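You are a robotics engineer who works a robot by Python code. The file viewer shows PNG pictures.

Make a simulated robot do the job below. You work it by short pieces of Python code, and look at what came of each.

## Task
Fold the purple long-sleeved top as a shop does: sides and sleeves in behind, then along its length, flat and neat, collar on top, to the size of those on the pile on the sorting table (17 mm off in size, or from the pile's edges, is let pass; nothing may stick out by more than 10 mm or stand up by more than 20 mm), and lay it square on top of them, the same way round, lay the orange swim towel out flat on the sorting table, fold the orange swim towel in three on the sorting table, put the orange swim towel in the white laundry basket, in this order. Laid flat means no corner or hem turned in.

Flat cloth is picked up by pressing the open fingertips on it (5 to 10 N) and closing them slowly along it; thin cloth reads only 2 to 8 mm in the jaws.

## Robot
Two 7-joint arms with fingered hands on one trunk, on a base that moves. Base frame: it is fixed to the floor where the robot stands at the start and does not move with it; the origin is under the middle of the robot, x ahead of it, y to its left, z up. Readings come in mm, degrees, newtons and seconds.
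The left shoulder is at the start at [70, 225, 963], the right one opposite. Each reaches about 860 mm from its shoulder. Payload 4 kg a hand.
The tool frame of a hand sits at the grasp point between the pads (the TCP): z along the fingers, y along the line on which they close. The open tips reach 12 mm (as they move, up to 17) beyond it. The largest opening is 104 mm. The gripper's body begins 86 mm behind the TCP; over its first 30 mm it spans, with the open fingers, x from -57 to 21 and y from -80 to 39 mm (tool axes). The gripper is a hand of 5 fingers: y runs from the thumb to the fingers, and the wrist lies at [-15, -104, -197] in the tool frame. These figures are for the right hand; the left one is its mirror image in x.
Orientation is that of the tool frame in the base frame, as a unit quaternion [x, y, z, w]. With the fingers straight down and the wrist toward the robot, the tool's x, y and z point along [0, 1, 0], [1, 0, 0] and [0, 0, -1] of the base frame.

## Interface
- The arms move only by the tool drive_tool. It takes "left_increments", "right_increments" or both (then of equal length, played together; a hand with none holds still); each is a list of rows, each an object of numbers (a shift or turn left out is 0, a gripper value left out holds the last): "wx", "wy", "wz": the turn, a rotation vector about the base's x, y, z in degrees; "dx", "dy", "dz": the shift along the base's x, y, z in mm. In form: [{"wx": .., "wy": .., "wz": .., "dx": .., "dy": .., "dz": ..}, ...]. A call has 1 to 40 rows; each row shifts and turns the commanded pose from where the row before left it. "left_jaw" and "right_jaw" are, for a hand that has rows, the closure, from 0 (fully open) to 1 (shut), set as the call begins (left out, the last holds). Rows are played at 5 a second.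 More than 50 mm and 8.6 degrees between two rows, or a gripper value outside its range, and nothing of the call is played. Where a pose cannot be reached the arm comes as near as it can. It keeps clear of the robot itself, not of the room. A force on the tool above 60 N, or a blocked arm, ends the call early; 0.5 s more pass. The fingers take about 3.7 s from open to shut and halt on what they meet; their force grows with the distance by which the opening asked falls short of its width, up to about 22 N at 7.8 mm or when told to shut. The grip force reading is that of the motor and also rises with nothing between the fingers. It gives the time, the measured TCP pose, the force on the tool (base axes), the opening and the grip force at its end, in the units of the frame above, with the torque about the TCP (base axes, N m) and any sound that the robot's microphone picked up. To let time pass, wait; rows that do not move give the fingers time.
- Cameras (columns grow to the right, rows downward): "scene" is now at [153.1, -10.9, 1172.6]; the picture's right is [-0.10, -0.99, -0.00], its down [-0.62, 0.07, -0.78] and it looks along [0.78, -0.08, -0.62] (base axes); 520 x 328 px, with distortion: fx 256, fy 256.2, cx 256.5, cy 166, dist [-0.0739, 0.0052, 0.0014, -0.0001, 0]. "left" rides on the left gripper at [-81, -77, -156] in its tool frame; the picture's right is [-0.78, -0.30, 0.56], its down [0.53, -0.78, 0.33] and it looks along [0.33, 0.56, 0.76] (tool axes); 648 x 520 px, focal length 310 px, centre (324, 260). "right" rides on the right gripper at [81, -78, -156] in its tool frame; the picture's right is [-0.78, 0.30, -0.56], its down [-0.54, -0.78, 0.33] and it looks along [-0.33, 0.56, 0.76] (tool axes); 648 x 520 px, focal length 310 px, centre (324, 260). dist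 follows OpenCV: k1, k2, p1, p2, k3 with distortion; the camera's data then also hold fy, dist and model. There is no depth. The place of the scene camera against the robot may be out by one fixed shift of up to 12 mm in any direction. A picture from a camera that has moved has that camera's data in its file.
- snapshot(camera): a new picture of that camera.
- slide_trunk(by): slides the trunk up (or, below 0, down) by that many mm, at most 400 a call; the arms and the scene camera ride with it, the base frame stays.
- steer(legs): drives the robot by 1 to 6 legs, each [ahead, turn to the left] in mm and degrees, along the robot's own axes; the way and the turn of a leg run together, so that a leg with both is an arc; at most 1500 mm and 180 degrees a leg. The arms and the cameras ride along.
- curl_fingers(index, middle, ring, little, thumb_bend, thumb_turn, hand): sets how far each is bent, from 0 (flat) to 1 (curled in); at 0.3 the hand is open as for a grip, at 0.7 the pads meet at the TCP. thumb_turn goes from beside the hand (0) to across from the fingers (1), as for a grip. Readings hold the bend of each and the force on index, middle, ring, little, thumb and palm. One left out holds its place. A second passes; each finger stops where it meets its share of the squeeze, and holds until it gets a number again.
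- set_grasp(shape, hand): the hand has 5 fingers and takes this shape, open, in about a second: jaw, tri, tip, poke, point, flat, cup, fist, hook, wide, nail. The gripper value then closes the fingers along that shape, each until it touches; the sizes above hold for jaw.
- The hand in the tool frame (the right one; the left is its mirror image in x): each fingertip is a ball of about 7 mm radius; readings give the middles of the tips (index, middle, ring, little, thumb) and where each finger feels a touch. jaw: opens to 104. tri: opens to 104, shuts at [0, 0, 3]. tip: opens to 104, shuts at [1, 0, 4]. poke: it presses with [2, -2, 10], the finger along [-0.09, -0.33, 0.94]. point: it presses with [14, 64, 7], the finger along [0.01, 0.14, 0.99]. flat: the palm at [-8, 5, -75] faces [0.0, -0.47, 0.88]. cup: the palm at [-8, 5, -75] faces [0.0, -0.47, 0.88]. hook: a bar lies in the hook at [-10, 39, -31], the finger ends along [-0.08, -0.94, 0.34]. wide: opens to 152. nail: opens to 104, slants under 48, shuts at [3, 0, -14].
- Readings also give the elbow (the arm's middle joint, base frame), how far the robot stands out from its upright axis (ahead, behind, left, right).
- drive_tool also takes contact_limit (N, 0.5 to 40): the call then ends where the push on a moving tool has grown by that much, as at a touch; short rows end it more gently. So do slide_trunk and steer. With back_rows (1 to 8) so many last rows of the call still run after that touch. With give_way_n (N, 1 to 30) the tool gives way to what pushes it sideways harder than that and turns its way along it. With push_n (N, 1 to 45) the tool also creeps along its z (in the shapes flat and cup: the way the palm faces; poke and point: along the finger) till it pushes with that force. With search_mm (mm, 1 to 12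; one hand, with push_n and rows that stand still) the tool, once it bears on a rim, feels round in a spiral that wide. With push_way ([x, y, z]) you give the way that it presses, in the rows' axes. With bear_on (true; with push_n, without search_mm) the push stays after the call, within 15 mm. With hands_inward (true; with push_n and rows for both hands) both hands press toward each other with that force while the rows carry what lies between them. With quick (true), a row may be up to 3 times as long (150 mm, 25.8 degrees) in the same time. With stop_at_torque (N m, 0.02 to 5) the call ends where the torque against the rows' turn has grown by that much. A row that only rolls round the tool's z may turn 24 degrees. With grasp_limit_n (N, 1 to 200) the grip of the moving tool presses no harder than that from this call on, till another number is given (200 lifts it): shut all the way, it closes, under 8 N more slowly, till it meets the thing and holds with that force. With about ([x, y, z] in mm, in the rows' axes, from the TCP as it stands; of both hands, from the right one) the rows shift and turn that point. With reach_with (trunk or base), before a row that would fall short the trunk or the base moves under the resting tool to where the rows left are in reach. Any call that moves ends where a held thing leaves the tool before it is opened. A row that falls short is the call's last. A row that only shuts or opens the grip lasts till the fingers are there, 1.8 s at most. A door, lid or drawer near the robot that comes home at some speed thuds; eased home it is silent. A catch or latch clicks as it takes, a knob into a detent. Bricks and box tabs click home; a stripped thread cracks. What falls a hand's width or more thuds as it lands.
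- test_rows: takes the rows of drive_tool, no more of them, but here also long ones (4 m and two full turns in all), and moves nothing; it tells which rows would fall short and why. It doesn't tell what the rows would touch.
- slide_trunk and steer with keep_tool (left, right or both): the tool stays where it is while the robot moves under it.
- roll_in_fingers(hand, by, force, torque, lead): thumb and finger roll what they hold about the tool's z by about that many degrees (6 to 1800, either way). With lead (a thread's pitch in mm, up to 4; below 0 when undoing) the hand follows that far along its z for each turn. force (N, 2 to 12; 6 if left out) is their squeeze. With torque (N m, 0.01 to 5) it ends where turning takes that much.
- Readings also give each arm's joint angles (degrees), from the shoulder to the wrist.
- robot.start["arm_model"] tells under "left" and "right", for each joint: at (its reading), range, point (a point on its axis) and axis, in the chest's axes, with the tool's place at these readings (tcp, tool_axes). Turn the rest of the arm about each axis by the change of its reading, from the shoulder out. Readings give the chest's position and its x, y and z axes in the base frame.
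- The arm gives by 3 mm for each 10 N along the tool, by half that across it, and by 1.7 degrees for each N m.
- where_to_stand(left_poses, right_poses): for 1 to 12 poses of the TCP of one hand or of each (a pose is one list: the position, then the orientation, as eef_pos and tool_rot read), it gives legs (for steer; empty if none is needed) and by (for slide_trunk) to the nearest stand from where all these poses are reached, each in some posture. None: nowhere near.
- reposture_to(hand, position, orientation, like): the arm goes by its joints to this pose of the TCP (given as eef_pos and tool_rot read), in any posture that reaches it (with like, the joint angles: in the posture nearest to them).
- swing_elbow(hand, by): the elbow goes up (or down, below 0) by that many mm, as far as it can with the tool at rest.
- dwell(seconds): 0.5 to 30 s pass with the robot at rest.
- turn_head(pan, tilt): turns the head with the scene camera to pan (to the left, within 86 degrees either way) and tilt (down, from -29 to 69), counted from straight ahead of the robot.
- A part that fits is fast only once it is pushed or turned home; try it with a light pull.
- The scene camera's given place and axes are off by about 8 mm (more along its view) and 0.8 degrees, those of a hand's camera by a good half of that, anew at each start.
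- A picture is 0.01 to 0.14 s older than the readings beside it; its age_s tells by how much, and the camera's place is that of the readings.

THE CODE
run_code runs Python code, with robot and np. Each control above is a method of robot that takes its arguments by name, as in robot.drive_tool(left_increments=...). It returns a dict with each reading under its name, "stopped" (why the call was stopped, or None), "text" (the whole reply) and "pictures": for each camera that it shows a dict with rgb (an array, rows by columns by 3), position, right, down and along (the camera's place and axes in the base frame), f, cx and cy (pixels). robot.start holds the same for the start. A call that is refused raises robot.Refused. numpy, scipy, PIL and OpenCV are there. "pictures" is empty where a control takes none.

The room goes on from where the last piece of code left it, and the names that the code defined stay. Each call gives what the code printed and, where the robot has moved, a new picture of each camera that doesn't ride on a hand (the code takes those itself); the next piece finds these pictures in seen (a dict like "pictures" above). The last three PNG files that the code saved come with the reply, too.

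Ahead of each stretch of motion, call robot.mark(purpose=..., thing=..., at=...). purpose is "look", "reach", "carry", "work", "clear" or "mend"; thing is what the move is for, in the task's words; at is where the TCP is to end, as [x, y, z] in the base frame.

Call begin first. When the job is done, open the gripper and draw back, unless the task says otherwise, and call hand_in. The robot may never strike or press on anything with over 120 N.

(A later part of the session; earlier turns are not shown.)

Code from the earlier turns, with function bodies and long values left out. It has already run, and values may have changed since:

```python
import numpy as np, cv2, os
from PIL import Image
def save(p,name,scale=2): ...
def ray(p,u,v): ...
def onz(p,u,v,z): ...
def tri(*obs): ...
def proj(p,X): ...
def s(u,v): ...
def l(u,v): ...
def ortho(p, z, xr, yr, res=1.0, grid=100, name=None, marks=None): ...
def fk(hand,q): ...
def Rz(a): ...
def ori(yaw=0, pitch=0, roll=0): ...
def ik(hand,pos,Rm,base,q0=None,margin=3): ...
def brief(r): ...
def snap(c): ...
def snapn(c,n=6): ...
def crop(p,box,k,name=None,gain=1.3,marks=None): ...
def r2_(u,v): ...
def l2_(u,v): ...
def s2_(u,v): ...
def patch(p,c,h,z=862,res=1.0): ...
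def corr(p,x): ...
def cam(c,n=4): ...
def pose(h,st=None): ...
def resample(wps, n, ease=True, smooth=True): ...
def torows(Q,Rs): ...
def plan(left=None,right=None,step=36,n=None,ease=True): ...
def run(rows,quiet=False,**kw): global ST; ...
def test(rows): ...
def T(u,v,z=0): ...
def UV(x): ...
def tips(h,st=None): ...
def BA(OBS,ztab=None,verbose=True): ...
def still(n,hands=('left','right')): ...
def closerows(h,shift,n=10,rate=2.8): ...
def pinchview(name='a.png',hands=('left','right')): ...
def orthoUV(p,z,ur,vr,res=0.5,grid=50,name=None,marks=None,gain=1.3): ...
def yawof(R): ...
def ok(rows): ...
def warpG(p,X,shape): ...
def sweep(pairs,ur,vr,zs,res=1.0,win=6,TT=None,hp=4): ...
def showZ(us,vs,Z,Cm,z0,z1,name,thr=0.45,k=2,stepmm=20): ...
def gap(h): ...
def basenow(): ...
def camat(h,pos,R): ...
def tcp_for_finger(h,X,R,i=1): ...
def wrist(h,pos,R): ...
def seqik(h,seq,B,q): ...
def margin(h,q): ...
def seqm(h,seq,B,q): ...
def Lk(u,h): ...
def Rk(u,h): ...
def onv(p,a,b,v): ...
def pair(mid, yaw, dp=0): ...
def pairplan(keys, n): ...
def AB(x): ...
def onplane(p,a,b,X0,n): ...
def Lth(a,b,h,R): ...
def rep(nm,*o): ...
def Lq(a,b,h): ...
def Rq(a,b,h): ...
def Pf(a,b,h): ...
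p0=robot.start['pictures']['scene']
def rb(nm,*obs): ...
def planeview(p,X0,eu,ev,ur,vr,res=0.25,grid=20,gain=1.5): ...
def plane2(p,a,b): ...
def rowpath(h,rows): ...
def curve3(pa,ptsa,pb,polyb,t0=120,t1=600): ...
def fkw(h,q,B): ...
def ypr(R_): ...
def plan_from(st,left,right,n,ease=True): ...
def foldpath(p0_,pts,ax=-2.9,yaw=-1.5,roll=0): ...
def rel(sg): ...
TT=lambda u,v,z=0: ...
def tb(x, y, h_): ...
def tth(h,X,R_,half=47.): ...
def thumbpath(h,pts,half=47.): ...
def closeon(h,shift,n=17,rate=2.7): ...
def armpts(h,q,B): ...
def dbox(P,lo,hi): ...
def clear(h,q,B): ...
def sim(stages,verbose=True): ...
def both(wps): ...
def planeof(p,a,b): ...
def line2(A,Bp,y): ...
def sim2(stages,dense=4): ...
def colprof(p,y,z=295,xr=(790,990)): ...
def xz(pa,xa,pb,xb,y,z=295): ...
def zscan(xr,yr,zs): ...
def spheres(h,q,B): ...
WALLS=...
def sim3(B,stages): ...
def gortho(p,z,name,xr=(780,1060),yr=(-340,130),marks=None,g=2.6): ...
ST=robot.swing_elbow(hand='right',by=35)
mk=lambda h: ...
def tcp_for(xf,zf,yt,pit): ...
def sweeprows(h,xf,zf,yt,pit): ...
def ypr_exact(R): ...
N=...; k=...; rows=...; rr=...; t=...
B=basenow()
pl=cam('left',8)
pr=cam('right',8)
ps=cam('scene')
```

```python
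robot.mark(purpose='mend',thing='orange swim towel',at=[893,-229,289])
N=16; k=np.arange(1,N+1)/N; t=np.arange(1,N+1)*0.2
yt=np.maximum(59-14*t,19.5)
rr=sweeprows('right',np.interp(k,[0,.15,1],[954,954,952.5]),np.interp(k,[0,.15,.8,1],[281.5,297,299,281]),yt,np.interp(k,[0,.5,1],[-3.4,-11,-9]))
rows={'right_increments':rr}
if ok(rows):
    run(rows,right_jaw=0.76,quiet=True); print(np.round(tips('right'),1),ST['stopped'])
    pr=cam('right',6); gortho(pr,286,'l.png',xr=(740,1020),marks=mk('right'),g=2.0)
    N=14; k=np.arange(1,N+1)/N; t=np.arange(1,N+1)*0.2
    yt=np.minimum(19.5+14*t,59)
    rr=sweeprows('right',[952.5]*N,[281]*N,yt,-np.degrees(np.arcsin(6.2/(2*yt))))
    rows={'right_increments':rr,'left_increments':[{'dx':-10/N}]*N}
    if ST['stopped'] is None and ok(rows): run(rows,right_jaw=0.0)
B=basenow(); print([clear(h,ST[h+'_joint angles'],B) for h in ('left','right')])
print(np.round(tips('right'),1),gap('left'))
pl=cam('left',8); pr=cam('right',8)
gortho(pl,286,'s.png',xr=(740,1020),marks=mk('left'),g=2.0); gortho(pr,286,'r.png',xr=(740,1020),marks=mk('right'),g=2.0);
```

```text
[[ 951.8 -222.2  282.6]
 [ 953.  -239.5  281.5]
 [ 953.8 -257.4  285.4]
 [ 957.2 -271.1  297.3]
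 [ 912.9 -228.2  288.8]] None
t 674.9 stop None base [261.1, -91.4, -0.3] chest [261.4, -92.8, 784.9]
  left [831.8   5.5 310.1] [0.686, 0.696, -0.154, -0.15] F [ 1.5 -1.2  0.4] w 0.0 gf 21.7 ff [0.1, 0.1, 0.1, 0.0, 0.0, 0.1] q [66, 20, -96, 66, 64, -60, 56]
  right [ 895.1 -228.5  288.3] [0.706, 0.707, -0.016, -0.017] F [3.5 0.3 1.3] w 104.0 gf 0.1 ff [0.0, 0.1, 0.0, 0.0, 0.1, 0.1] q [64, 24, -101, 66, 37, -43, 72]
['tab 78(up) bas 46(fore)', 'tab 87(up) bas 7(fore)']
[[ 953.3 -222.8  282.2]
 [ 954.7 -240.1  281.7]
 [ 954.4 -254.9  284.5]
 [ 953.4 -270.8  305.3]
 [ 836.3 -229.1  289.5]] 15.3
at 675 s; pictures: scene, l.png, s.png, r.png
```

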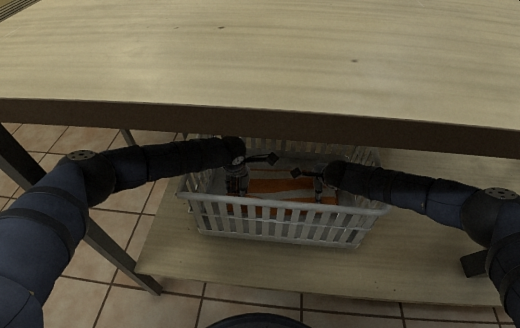

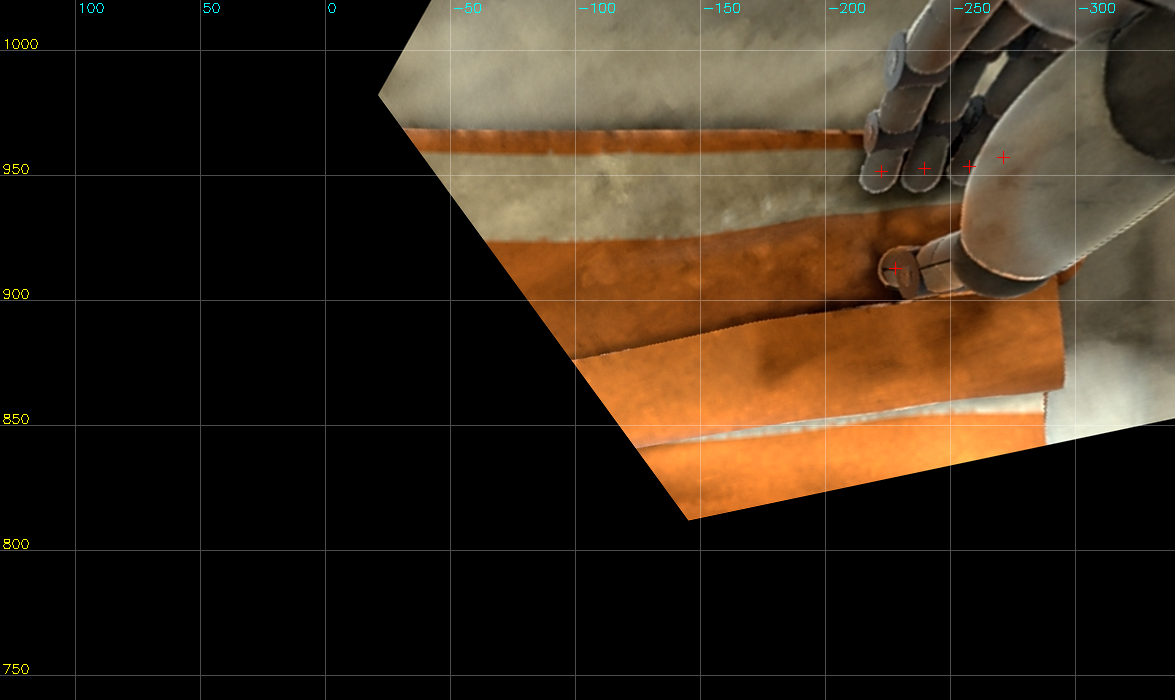

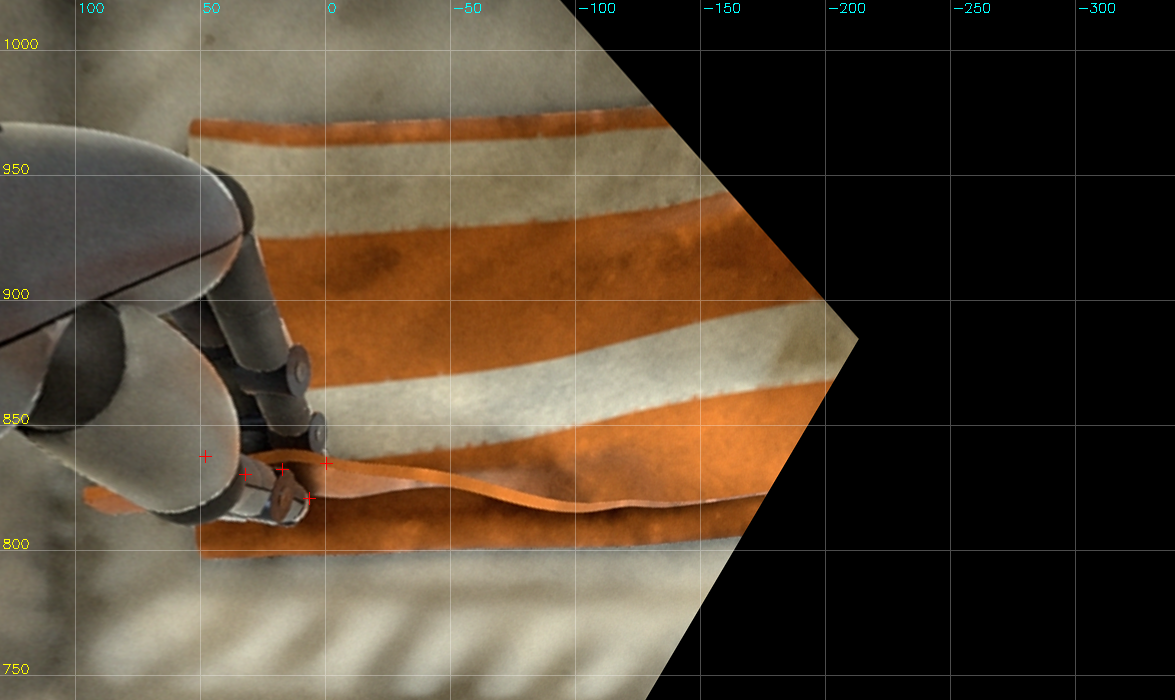

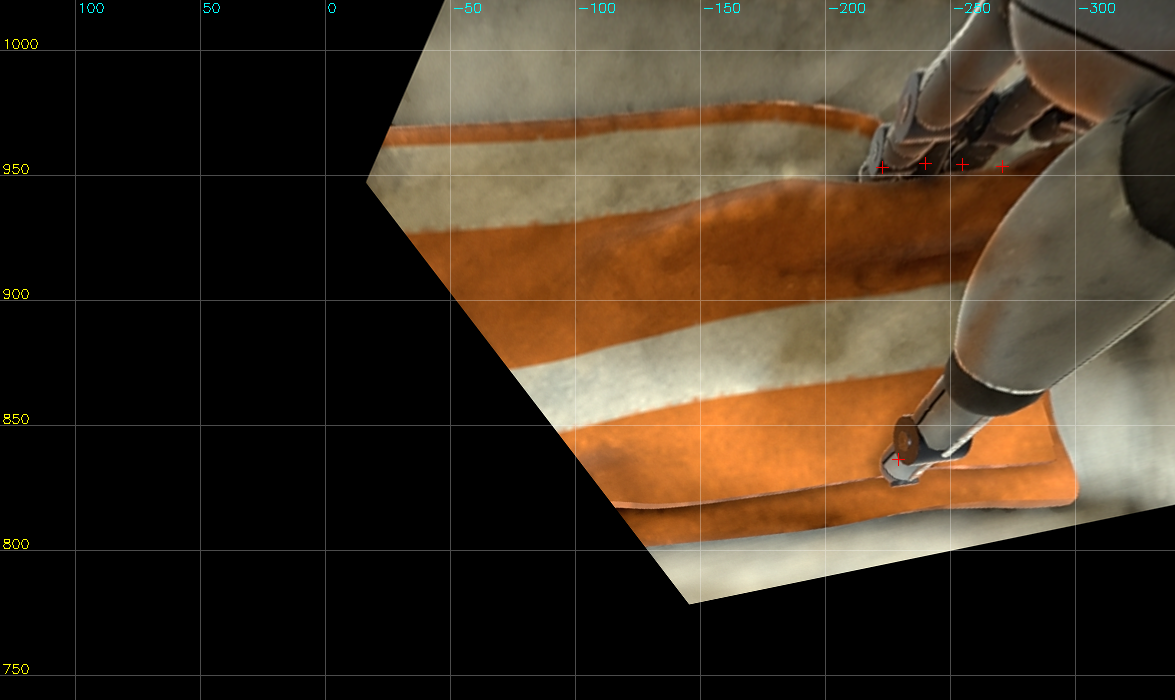

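```python
ps2=cam('scene',6)
a=crop(ps,(160,120,410,270),4,None,2.2); b=crop(ps2,(160,120,410,270),4,None,2.2)
Image.fromarray(np.vstack([a,b])).save('s.png')
print(ps['position'],ps2['position'])
g=lambda p,box:cv2.cvtColor(np.asarray(p['rgb']).astype(np.uint8),cv2.COLOR_RGB2GRAY).astype(np.float32)[box[1]:box[3],box[0]:box[2]]
for nm,box in (('left',(186,190,226,244)),('mid',(255,215,305,248)),('right',(335,215,385,255)),('floor',(150,270,350,320))):
    print(nm,cv2.phaseCorrelate(g(ps,box),g(ps2,box),cv2.createHanningWindow((box[2]-box[0],box[3]-box[1]),cv2.CV_32F)))
crop(pr,(100,100,420,420),3,'r.png',2.2)
```

```text
[396.9 -80.5 983.5] [396.9 -80.5 984.3]
left ((-0.005143947360163992, 0.046765514897025184), 0.8583623607953389)
mid ((0.15846768133839007, 0.15368396794996286), 0.8943910439809163)
right ((-0.14956546279883298, 0.23528102309331445), 1.0532673568725586)
floor ((0.016847954688998357, 0.007149264407320999), 0.9976109434127808)
at 675 s; pictures: s.png, r.png
```

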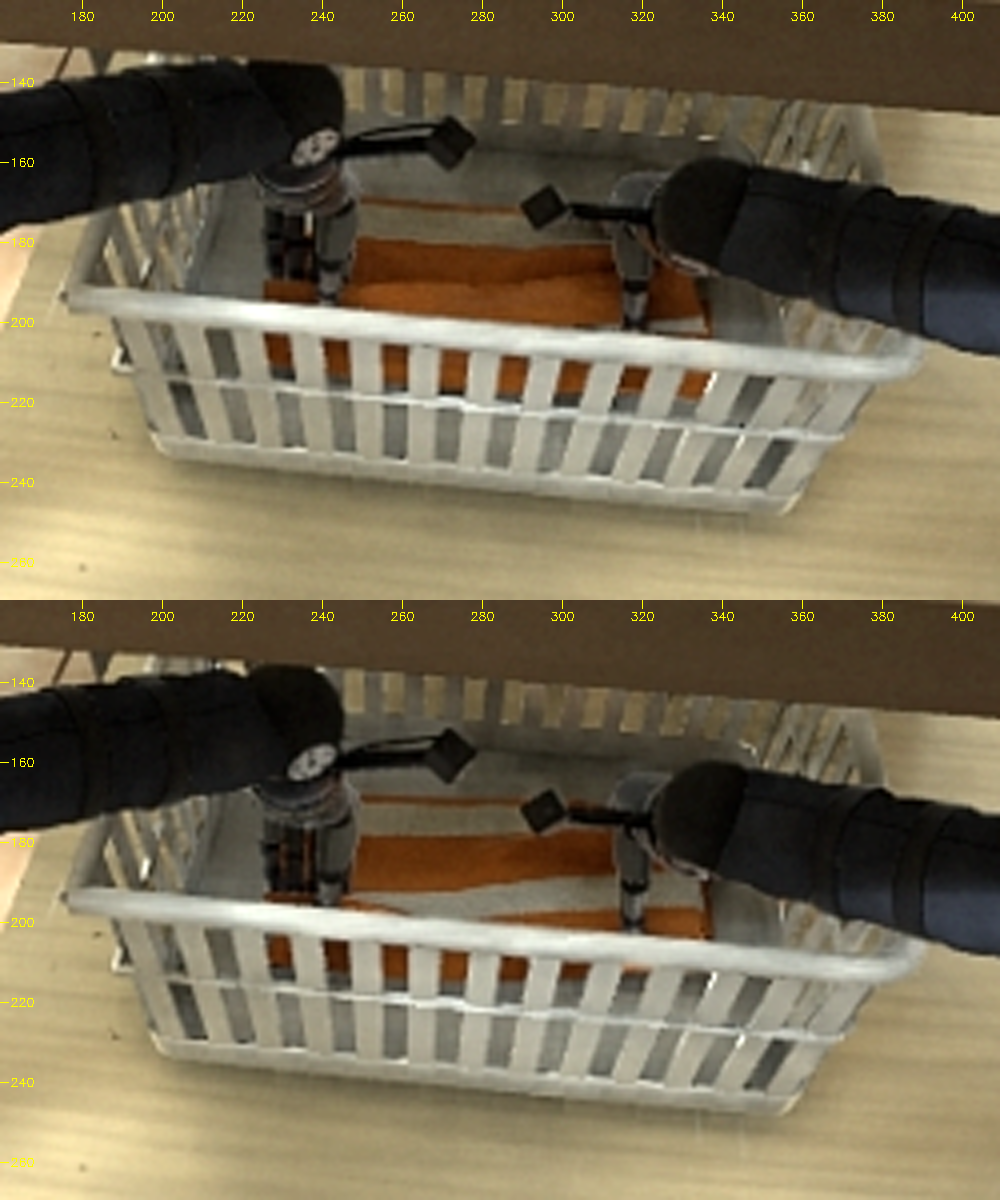

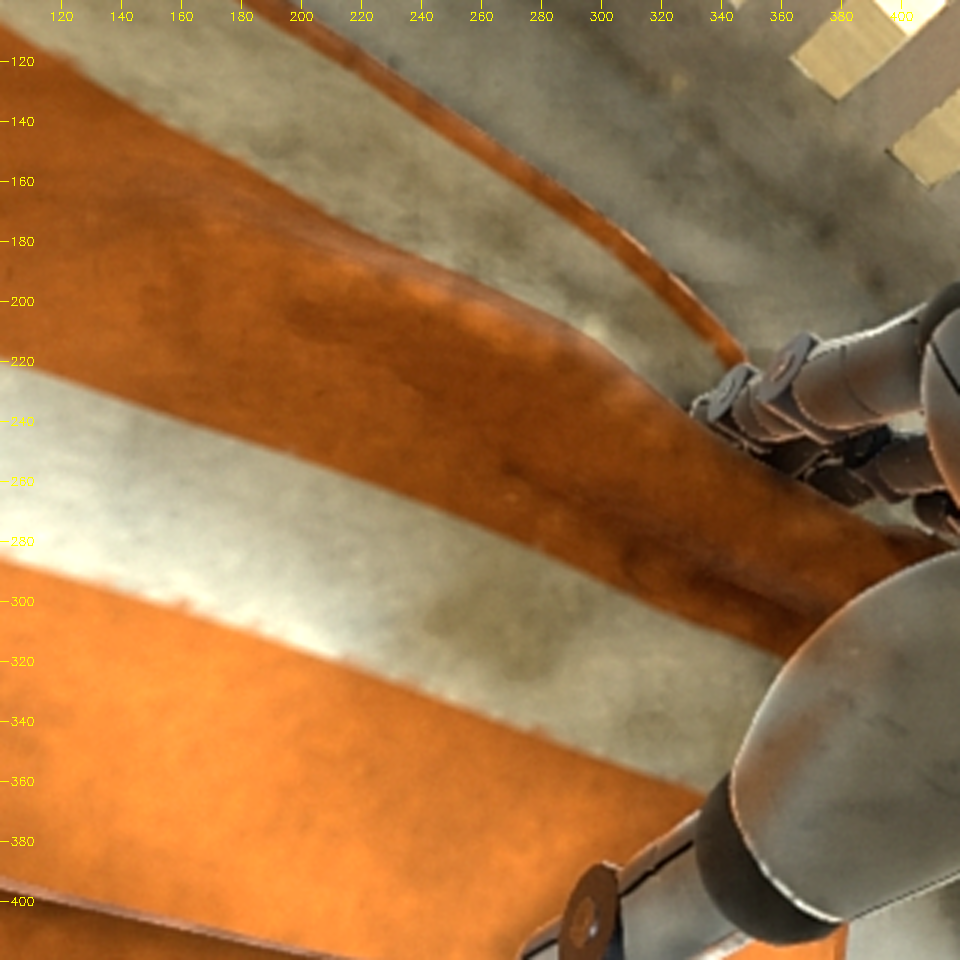

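```python
robot.mark(purpose='clear',thing='orange swim towel',at=[830,-111,340])
N=10; k=np.arange(1,N+1)/N; t=np.arange(1,N+1)*0.2
rl=sweeprows('left',np.interp(k,[0,.25,1],[835,836,800]),np.interp(k,[0,.25,.6,1],[304,301,296,296]),np.minimum(6+14*t,22.5),np.interp(k,[0,1],[-25,-33]))
rr=sweeprows('right',np.interp(k,[0,.3,1],[954,958,950]),np.interp(k,[0,.3,1],[282,304,335]),[59]*N,np.interp(k,[0,1],[-2.7,-12]))
rows={'left_increments':rl,'right_increments':rr}
if ok(rows): run(rows,left_jaw=0.7)
B=basenow(); print([clear(h,ST[h+'_joint angles'],B) for h in ('left','right')])
print(np.round(tips('left'),1))
pl=cam('left',8); pr=cam('right',8)
gortho(pl,286,'l.png',xr=(740,1020),g=2.0); gortho(pr,286,'r.png',xr=(740,1020),g=2.0);
ps=cam('scene'); crop(ps,(200,130,370,240),7,'s.png',2.4);
```

```text
t 678.1 stop None base [261.1, -91.4, -0.3] chest [261.6, -94.8, 783.7]
  left [783.6   3.  313.3] [0.675, 0.682, -0.2, -0.201] F [ 0.  -0.3 -2.2] w 32.0 gf 0.2 ff [0.1, 0.0, 0.0, 0.1, 0.0, 0.0] q [65, 22, -96, 71, 68, -67, 55]
  right [ 892.7 -228.6  352. ] [0.704, 0.703, -0.074, -0.075] F [1.9 1.6 1.3] w 104.0 gf 0.0 ff [0.1, 0.0, 0.0, 0.0, 0.0, 0.0] q [72, 25, -100, 69, 57, -53, 59]
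['tab 81(up) bas 37(thumb)', 'tab 61(up) bas 53(back)']
[[801.1  -2.5 296.8]
 [800.2  13.6 297.2]
 [802.7  30.3 301.3]
 [810.8  46.7 309.8]
 [761.4   2.8 323.6]]
at 678 s; pictures: scene, l.png, r.png, s.png
```

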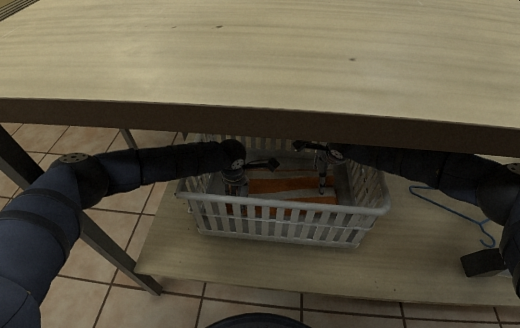

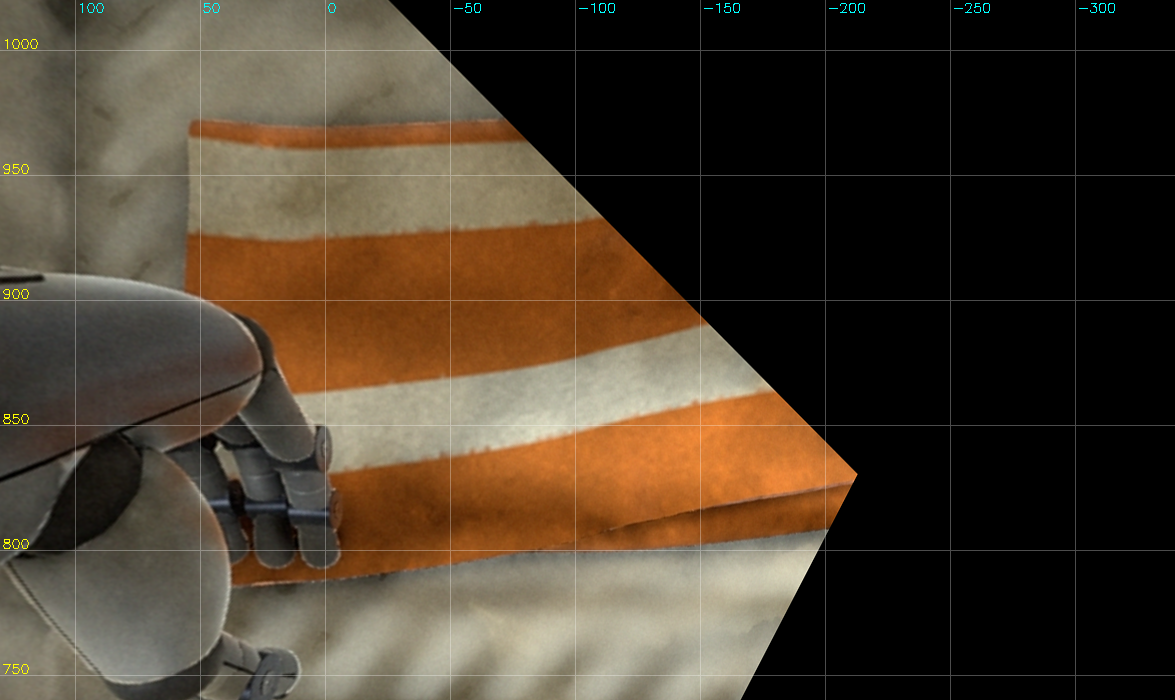

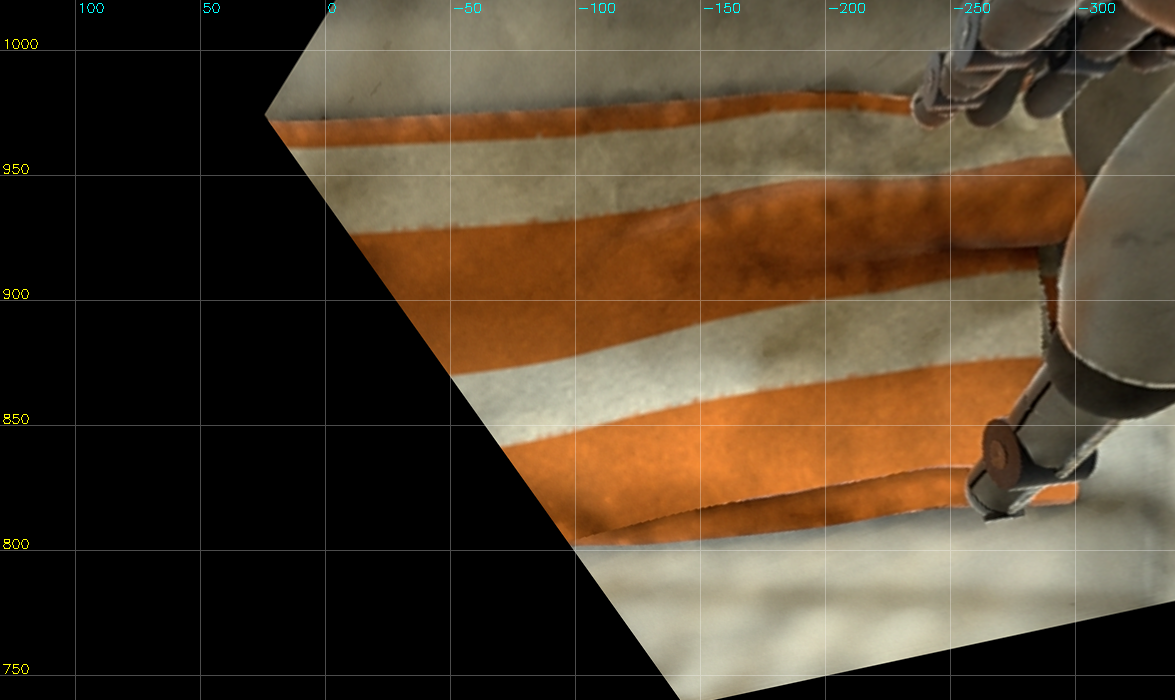

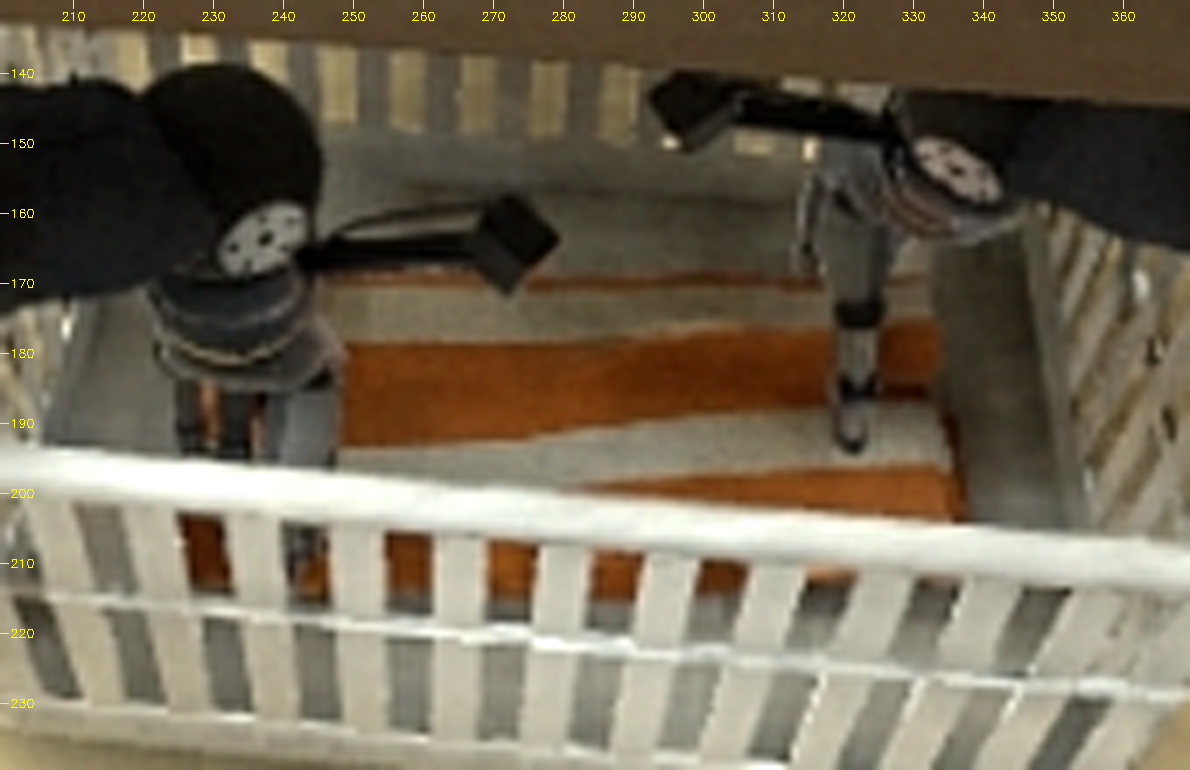

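```python
robot.mark(purpose='mend',thing='orange swim towel',at=[906,-235,286])
N=8; k=np.arange(1,N+1)/N; t=np.arange(1,N+1)*0.2
yt=np.maximum(59-14*t,42.5)
rr=sweeprows('right',np.interp(k,[0,.6,1],[950,965,965]),np.interp(k,[0,.6,1],[335,303,280.5]),yt,np.interp(k,[0,.7,1],[-12,-2.5,-1.2]))
for r_ in rr: r_['dy']=-6/N
rl=plan(left=[((815,5,375),ori(1,-18,0))],n=N)['left_increments']
rows={'left_increments':rl,'right_increments':rr}
if ok(rows):
    run(rows,right_jaw=0.32,quiet=True); print(np.round(tips('right'),1),ST['stopped'],ST['right_ft_force'])
    rows={'right_increments':[{'dx':-13/6}]*6}
    if ST['stopped'] is None and ok(rows): run(rows,right_jaw=0.0)
B=basenow(); print([clear(h,ST[h+'_joint angles'],B) for h in ('left','right')])
print(np.round(tips('right'),1))
pl=cam('left',8); pr=cam('right',8)
gortho(pl,286,'l.png',xr=(740,1020),g=2.0); gortho(pr,286,'r.png',xr=(740,1020),g=2.0);
ps=cam('scene'); crop(ps,(200,130,370,240),7,'s.png',2.4);
```

```text
[[ 936.6 -222.3  331.9]
 [ 936.9 -239.5  332.1]
 [ 939.6 -254.9  335.9]
 [ 943.6 -269.8  349.5]
 [ 858.6 -227.8  348. ]] stopped in row 3 (left hand): the arm was blocked (forearm on something outside); the commanded pose is now the measured one [0.5, 1.8, 0.7]
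['tab 81(up) bas 34(thumb)', 'tab 65(up) bas 55(back)']
[[ 936.6 -222.3  331.9]
 [ 936.9 -239.5  332.1]
 [ 939.6 -254.9  335.9]
 [ 943.6 -269.8  349.5]
 [ 858.6 -227.8  348. ]]
at 680 s; hardest press of base, trunk or arm so far: 57 N; pictures: scene, l.png, r.png, s.png
```

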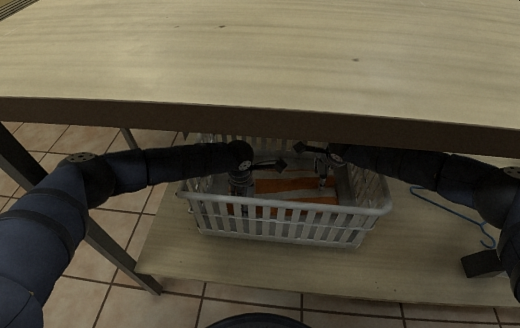

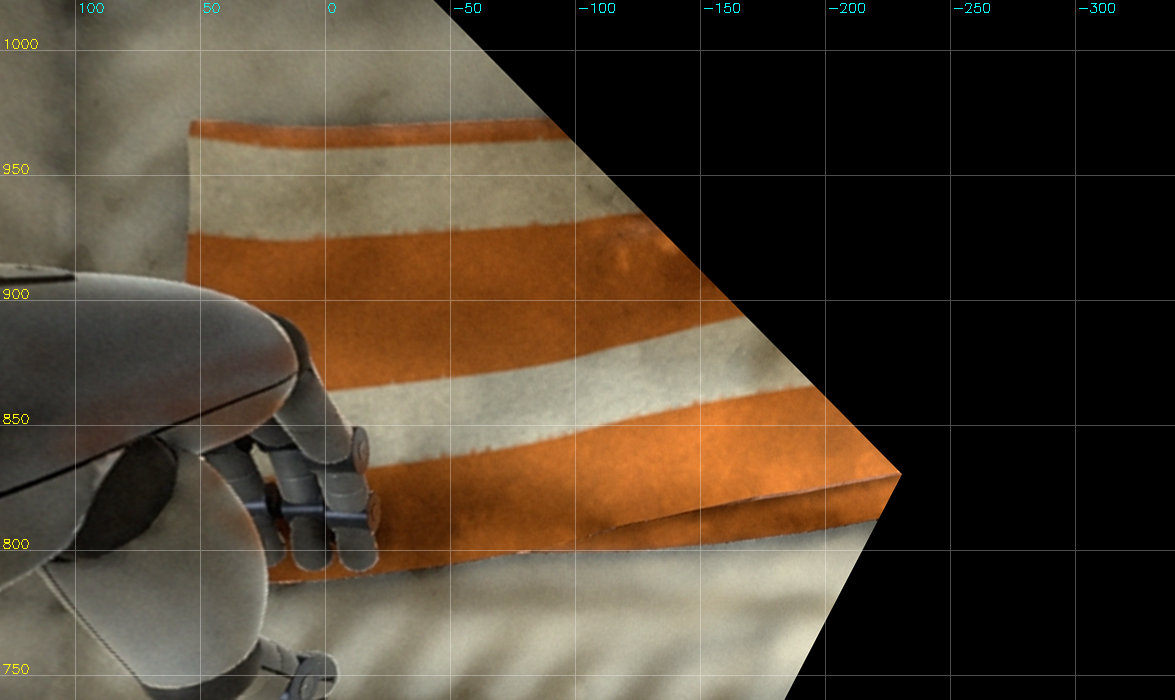

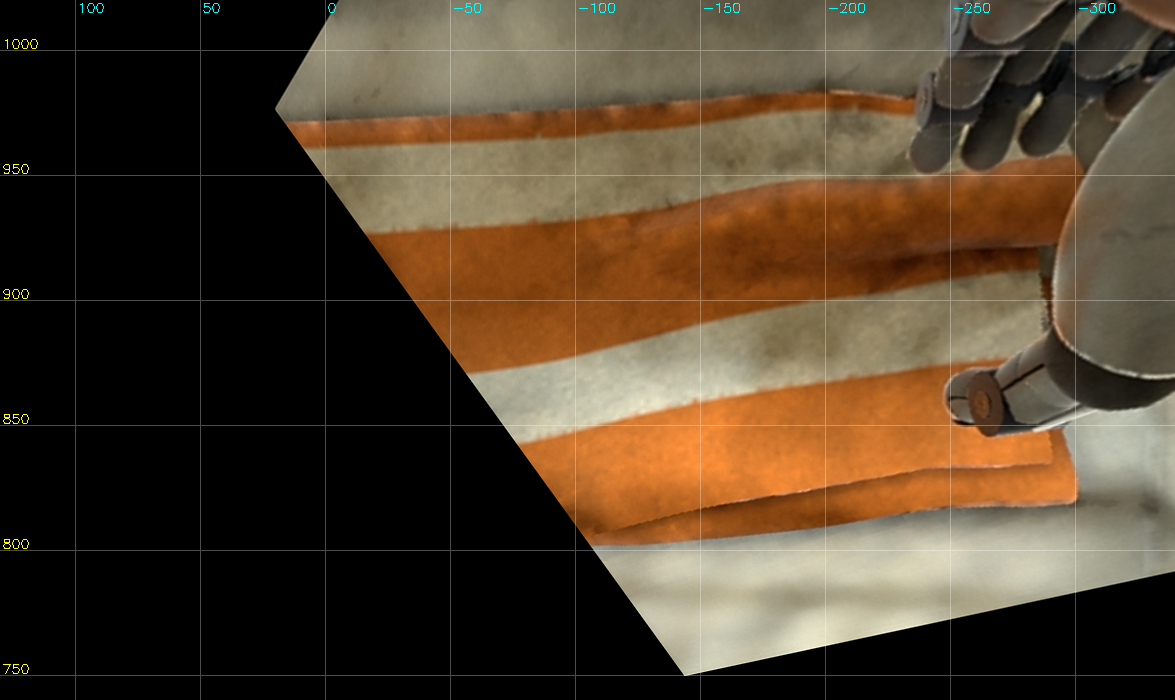

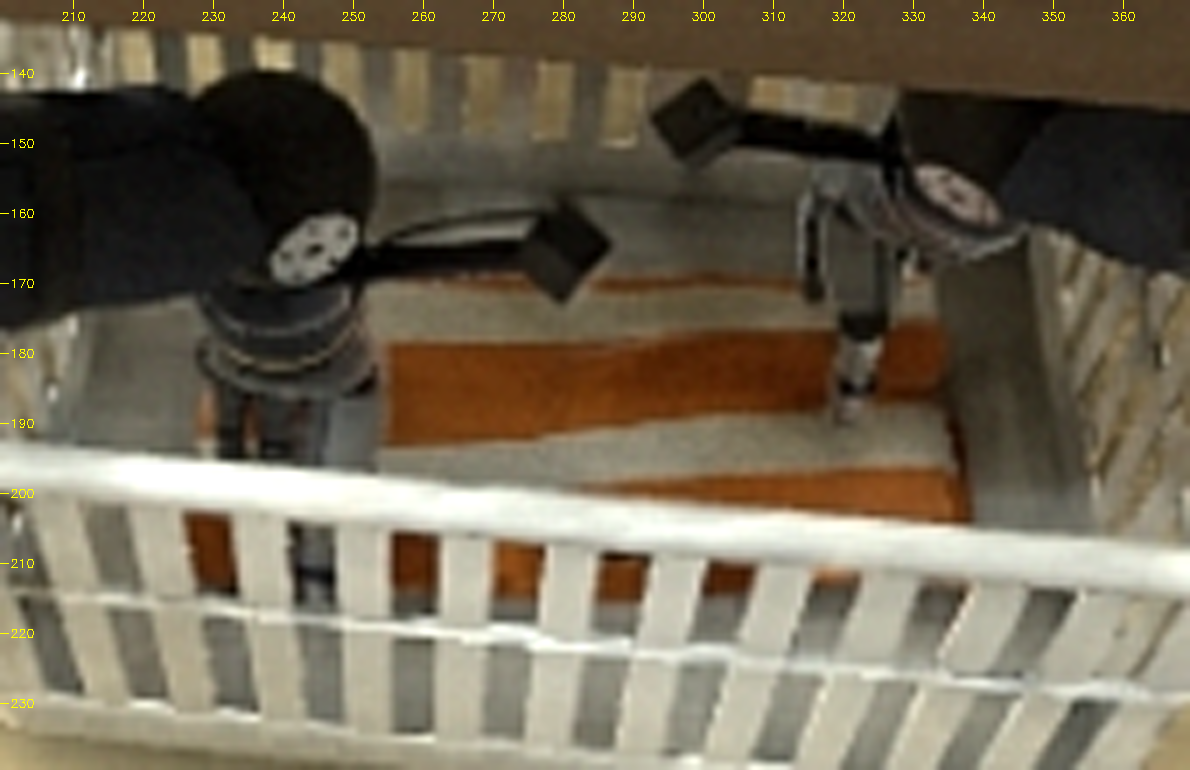

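```python
print(ST['text'][:2500])
save(ps,'s.png',3)
crop(p0,(60,150,260,328),5,'a.png',1.8)
```

```text
time: 679.8
left_eef_pos: [781.9, -13.1, 315.4]
left_tool_rot: [0.675, 0.684, -0.196, -0.196]
left_ft_force: [-0.3, 0.2, -1.1]
left_moment: [0.18, 0.3, 0.37]
left_grip_width: 32.0
left_finger_force: 0.0
left_shape: jaw
left_bend: [0.58, 0.58, 0.58, 0.58, 0.58, 1.0]
left_finger forces: [0.0, 0.1, 0.0, 0.0, 0.1, 0.1]
left_fingertips: [[-5.7, 23.6, 4.4], [10.4, 22.8, 4.5], [27.1, 22.8, -0.3], [43.4, 25.2, -11.9], [0.0, -24.2, 3.4]]
left_joint angles: [65.4, 20.5, -95.4, 71.4, 67.2, -67.5, 57.7]
left_elbow: [619.0, 228.0, 650.0]
right_eef_pos: [897.6, -228.2, 343.5]
right_tool_rot: [0.704, 0.704, -0.065, -0.065]
right_ft_force: [0.5, 1.8, 0.7]
right_moment: [-0.09, -0.01, 0.03]
right_grip_width: 65.0
right_finger_force: 2.8
right_shape: jaw
right_bend: [0.44, 0.44, 0.43, 0.44, 0.46, 0.99]
right_finger forces: [0.0, 0.0, 0.0, 0.0, 0.0, 0.0]
right_fingertips: [[5.9, 40.5, 4.3], [-11.3, 40.7, 4.0], [-26.7, 42.7, -0.2], [-41.6, 44.1, -14.3], [0.4, -39.2, 2.7]]
right_joint angles: [70.7, 24.4, -99.4, 67.6, 55.0, -51.4, 59.4]
right_elbow: [621.0, -437.0, 679.0]
left joints allow a turn about the tool's z of: [80.0, -70.0]
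right joints allow a turn about the tool's z of: [70.0, -70.0]
the left forearm leant on something, up to 60 N
trunk travel left (down, up): [-279.0, 661.0]
robot x, y, heading: [261.2, -91.4, -0.2]
stands out: [710.0, 270.0, 390.0, 420.0]
chest position: [261.6, -92.8, 783.6]
chest axes: [[1.0, -0.0015, -0.0002], [0.0015, 1.0, 0.0], [0.0002, 0.0, 1.0]]
head pan, tilt: [5.1, 50.0]
hardest press of base, trunk or arm so far: 57 N
stops so far: 1
stopped in row 3 (left hand): the arm was blocked (forearm on something outside); the commanded pose is now the measured one
at 680 s; hardest press of base, trunk or arm so far: 57 N; pictures: s.png, a.png
```

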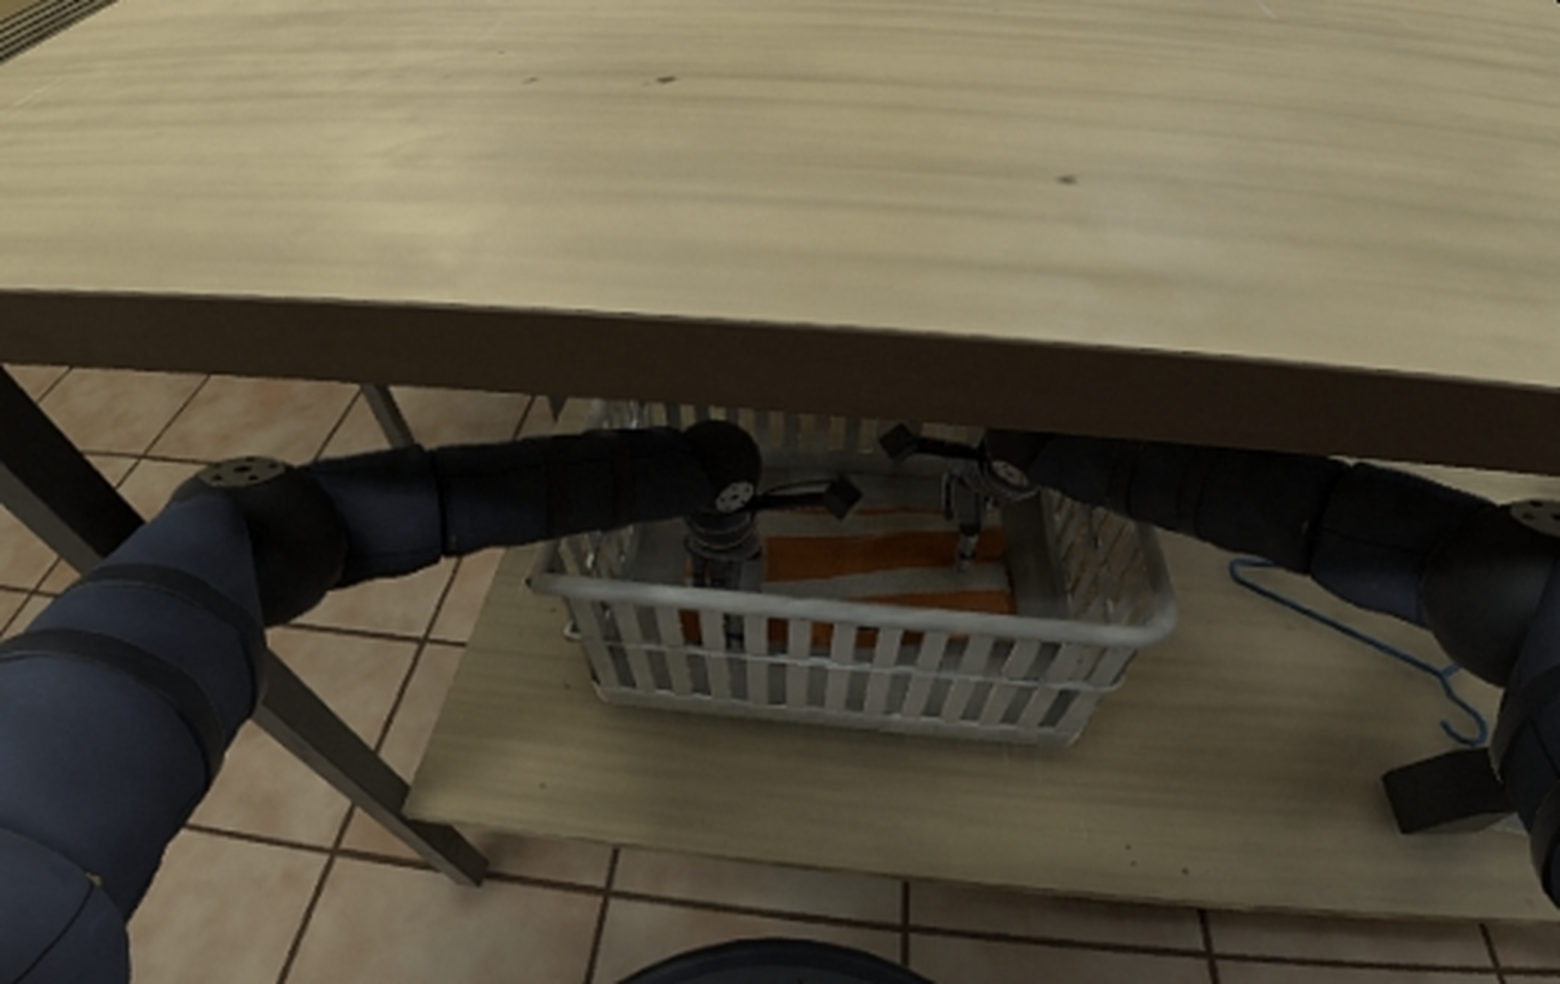

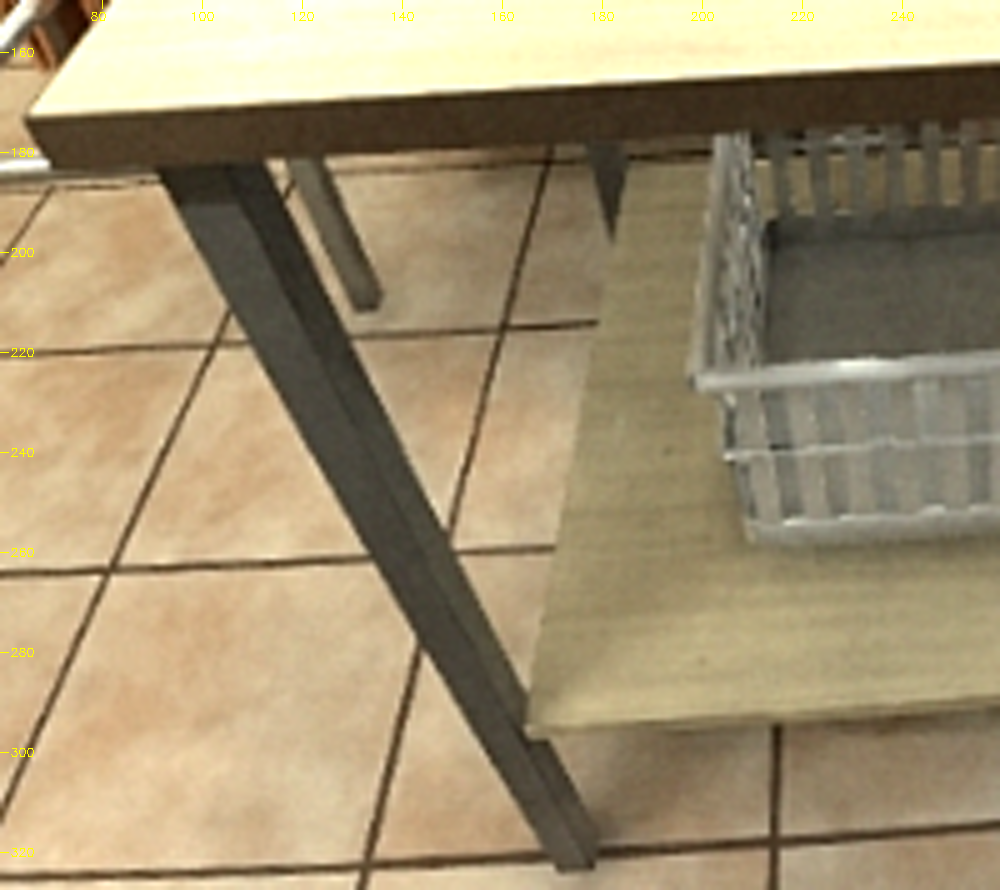

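```python
print('leg foot',np.round(onz(ps,159.3,294.7,0)),np.round(onz(ps,162.7,288,0)),np.round(onz(ps,152,293.5,0)),'|',np.round(onz(p0,177.5,322.5,0)),np.round(onz(p0,179.5,317.5,0)),np.round(onz(p0,171,323.5,0)))
print('shelf corner',np.round(onz(ps,134.5,272,270)),np.round(onz(p0,165,296,270)))
LEG=((578,284,0),(630,330,830))
def clear(h,q,B):
    P,r,nm=spheres(h,q,B)
    dt=dbox(P,(555,-1500,830),(1400,380,862))-r
    db=np.min([dbox(P,lo,hi) for lo,hi in WALLS],axis=0)-r
    dl=dbox(P,*LEG)-r
    return 'tab %d bas %d(%s) leg %d'%(dt.min(),db.min(),nm[db.argmin()],dl.min())
B=basenow(); print([clear(h,ST[h+'_joint angles'],B) for h in ('left','right')])
def sim4(h,stages,dense=3,q=None):
    q=np.array(ST[h+'_joint angles'] if q is None else q,float); p_,R_=pose(h); B=basenow()
    prev=np.array([*p_,ypr_exact(R_),0,B[0],B[3]])
    for st in stages:
        cur=np.array(st,float)
        for a in np.linspace(0,1,dense+1)[1:]:
            x,y,z,pit,yaw,bx,cz=prev+(cur-prev)*a; Bb=(bx,B[1],B[2],cz)
            q,e,ea=ik(h,(x,y,z),ori(yaw,pit,0),Bb,q)
            print(' ',h[0],np.round([x,y,z,pit,bx,cz]).astype(int).tolist(),'e',round(e+5*ea),'m',round(margin(h,q)),'el',np.round(armpts(h,q,Bb)[1]).astype(int).tolist(),clear(h,q,Bb))
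        prev=cur
bx,cz=B[0],B[3]
sim4('left',[(850,-25,335,-25,0,bx,cz),(930,-25,450,-8,0,bx,cz),(975,-25,570,15,0,bx,cz),(700,-25,570,15,0,bx-275,cz)])
sim4('right',[(906,-240,286,-1,0,bx,cz),(930,-245,450,-8,0,bx,cz),(975,-245,570,15,0,bx,cz),(700,-245,570,15,0,bx-275,cz)])
```

```text
leg foot [584. 295.   0.] [608. 290.   0.] [584. 323.   0.] | [591. 280.   0.] [611. 274.   0.] [589. 307.   0.]
shelf corner [582. 280. 270.] [583. 267. 270.]
['tab 81 bas 34(thumb) leg 1', 'tab 65 bas 55(back) leg 454']
  l [805, -17, 322, -30, 262, 784] e 0 m 42 el [624, 220, 654] tab 78 bas 51(fore) leg 9
  l [827, -21, 328, -27, 262, 784] e 0 m 40 el [628, 209, 658] tab 75 bas 61(fore) leg 19
  l [850, -25, 335, -25, 262, 784] e 0 m 38 el [632, 198, 662] tab 72 bas 71(fore) leg 31
  l [877, -25, 373, -19, 262, 784] e 0 m 40 el [638, 206, 681] tab 60 bas 88(back) leg 23
  l [903, -25, 412, -14, 262, 784] e 0 m 40 el [642, 211, 699] tab 48 bas 69(back) leg 19
  l [930, -25, 450, -8, 262, 784] e 0 m 41 el [646, 213, 717] tab 36 bas 49(knuck) leg 17
  l [945, -25, 490, 0, 262, 784] e 0 m 43 el [645, 226, 732] tab 27 bas 53(knuck) leg 4
  l [960, -25, 530, 7, 262, 784] e 0 m 45 el [644, 236, 745] tab 19 bas 77(knuck) leg -4
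  l [975, -25, 570, 15, 262, 784] e 0 m 46 el [643, 242, 757] tab 10 bas 111(knuck) leg -11
  l [883, -25, 570, 15, 170, 784] e 0 m 46 el [551, 242, 757] tab 18 bas 141(thumb) leg -5
  l [792, -25, 570, 15, 78, 784] e 0 m 46 el [460, 242, 757] tab 43 bas 104(thumb) leg 70
  l [700, -25, 570, 15, -13, 784] e 0 m 46 el [368, 242, 757] tab 60 bas 102(knuck) leg 152
  r [900, -232, 324, -7, 262, 784] e 0 m 47 el [616, -437, 667] tab 73 bas 47(fore) leg 453
  r [903, -236, 305, -4, 262, 784] e 0 m 47 el [611, -437, 654] tab 81 bas 27(fore) leg 454
  r [906, -240, 286, -1, 262, 784] e 0 m 47 el [605, -435, 640] tab 90 bas 5(fore) leg 455
  r [914, -242, 341, -3, 262, 784] e 0 m 48 el [613, -448, 672] tab 70 bas 43(back) leg 463
  r [922, -243, 395, -6, 262, 784] e 0 m 50 el [619, -456, 700] tab 52 bas 41(back) leg 471
  r [930, -245, 450, -8, 262, 784] e 0 m 51 el [625, -458, 727] tab 33 bas 49(knuck) leg 479
  r [945, -245, 490, 0, 262, 784] e 0 m 53 el [620, -471, 741] tab 23 bas 53(knuck) leg 476
  r [960, -245, 530, 7, 262, 784] e 0 m 54 el [617, -481, 752] tab 16 bas 77(knuck) leg 473
  r [975, -245, 570, 15, 262, 784] e 0 m 55 el [613, -488, 761] tab 10 bas 111(knuck) leg 471
  r [883, -245, 570, 15, 170, 784] e 0 m 55 el [522, -488, 761] tab 21 bas 124(knuck) leg 437
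  r [792, -245, 570, 15, 78, 784] e 0 m 55 el [430, -488, 761] tab 44 bas 104(thumb) leg 421
  r [700, -245, 570, 15, -13, 784] e 0 m 55 el [338, -488, 761] tab 60 bas 102(knuck) leg 420
at 680 s; hardest press of base, trunk or arm so far: 57 N; pictures: none, as the robot has not moved
```

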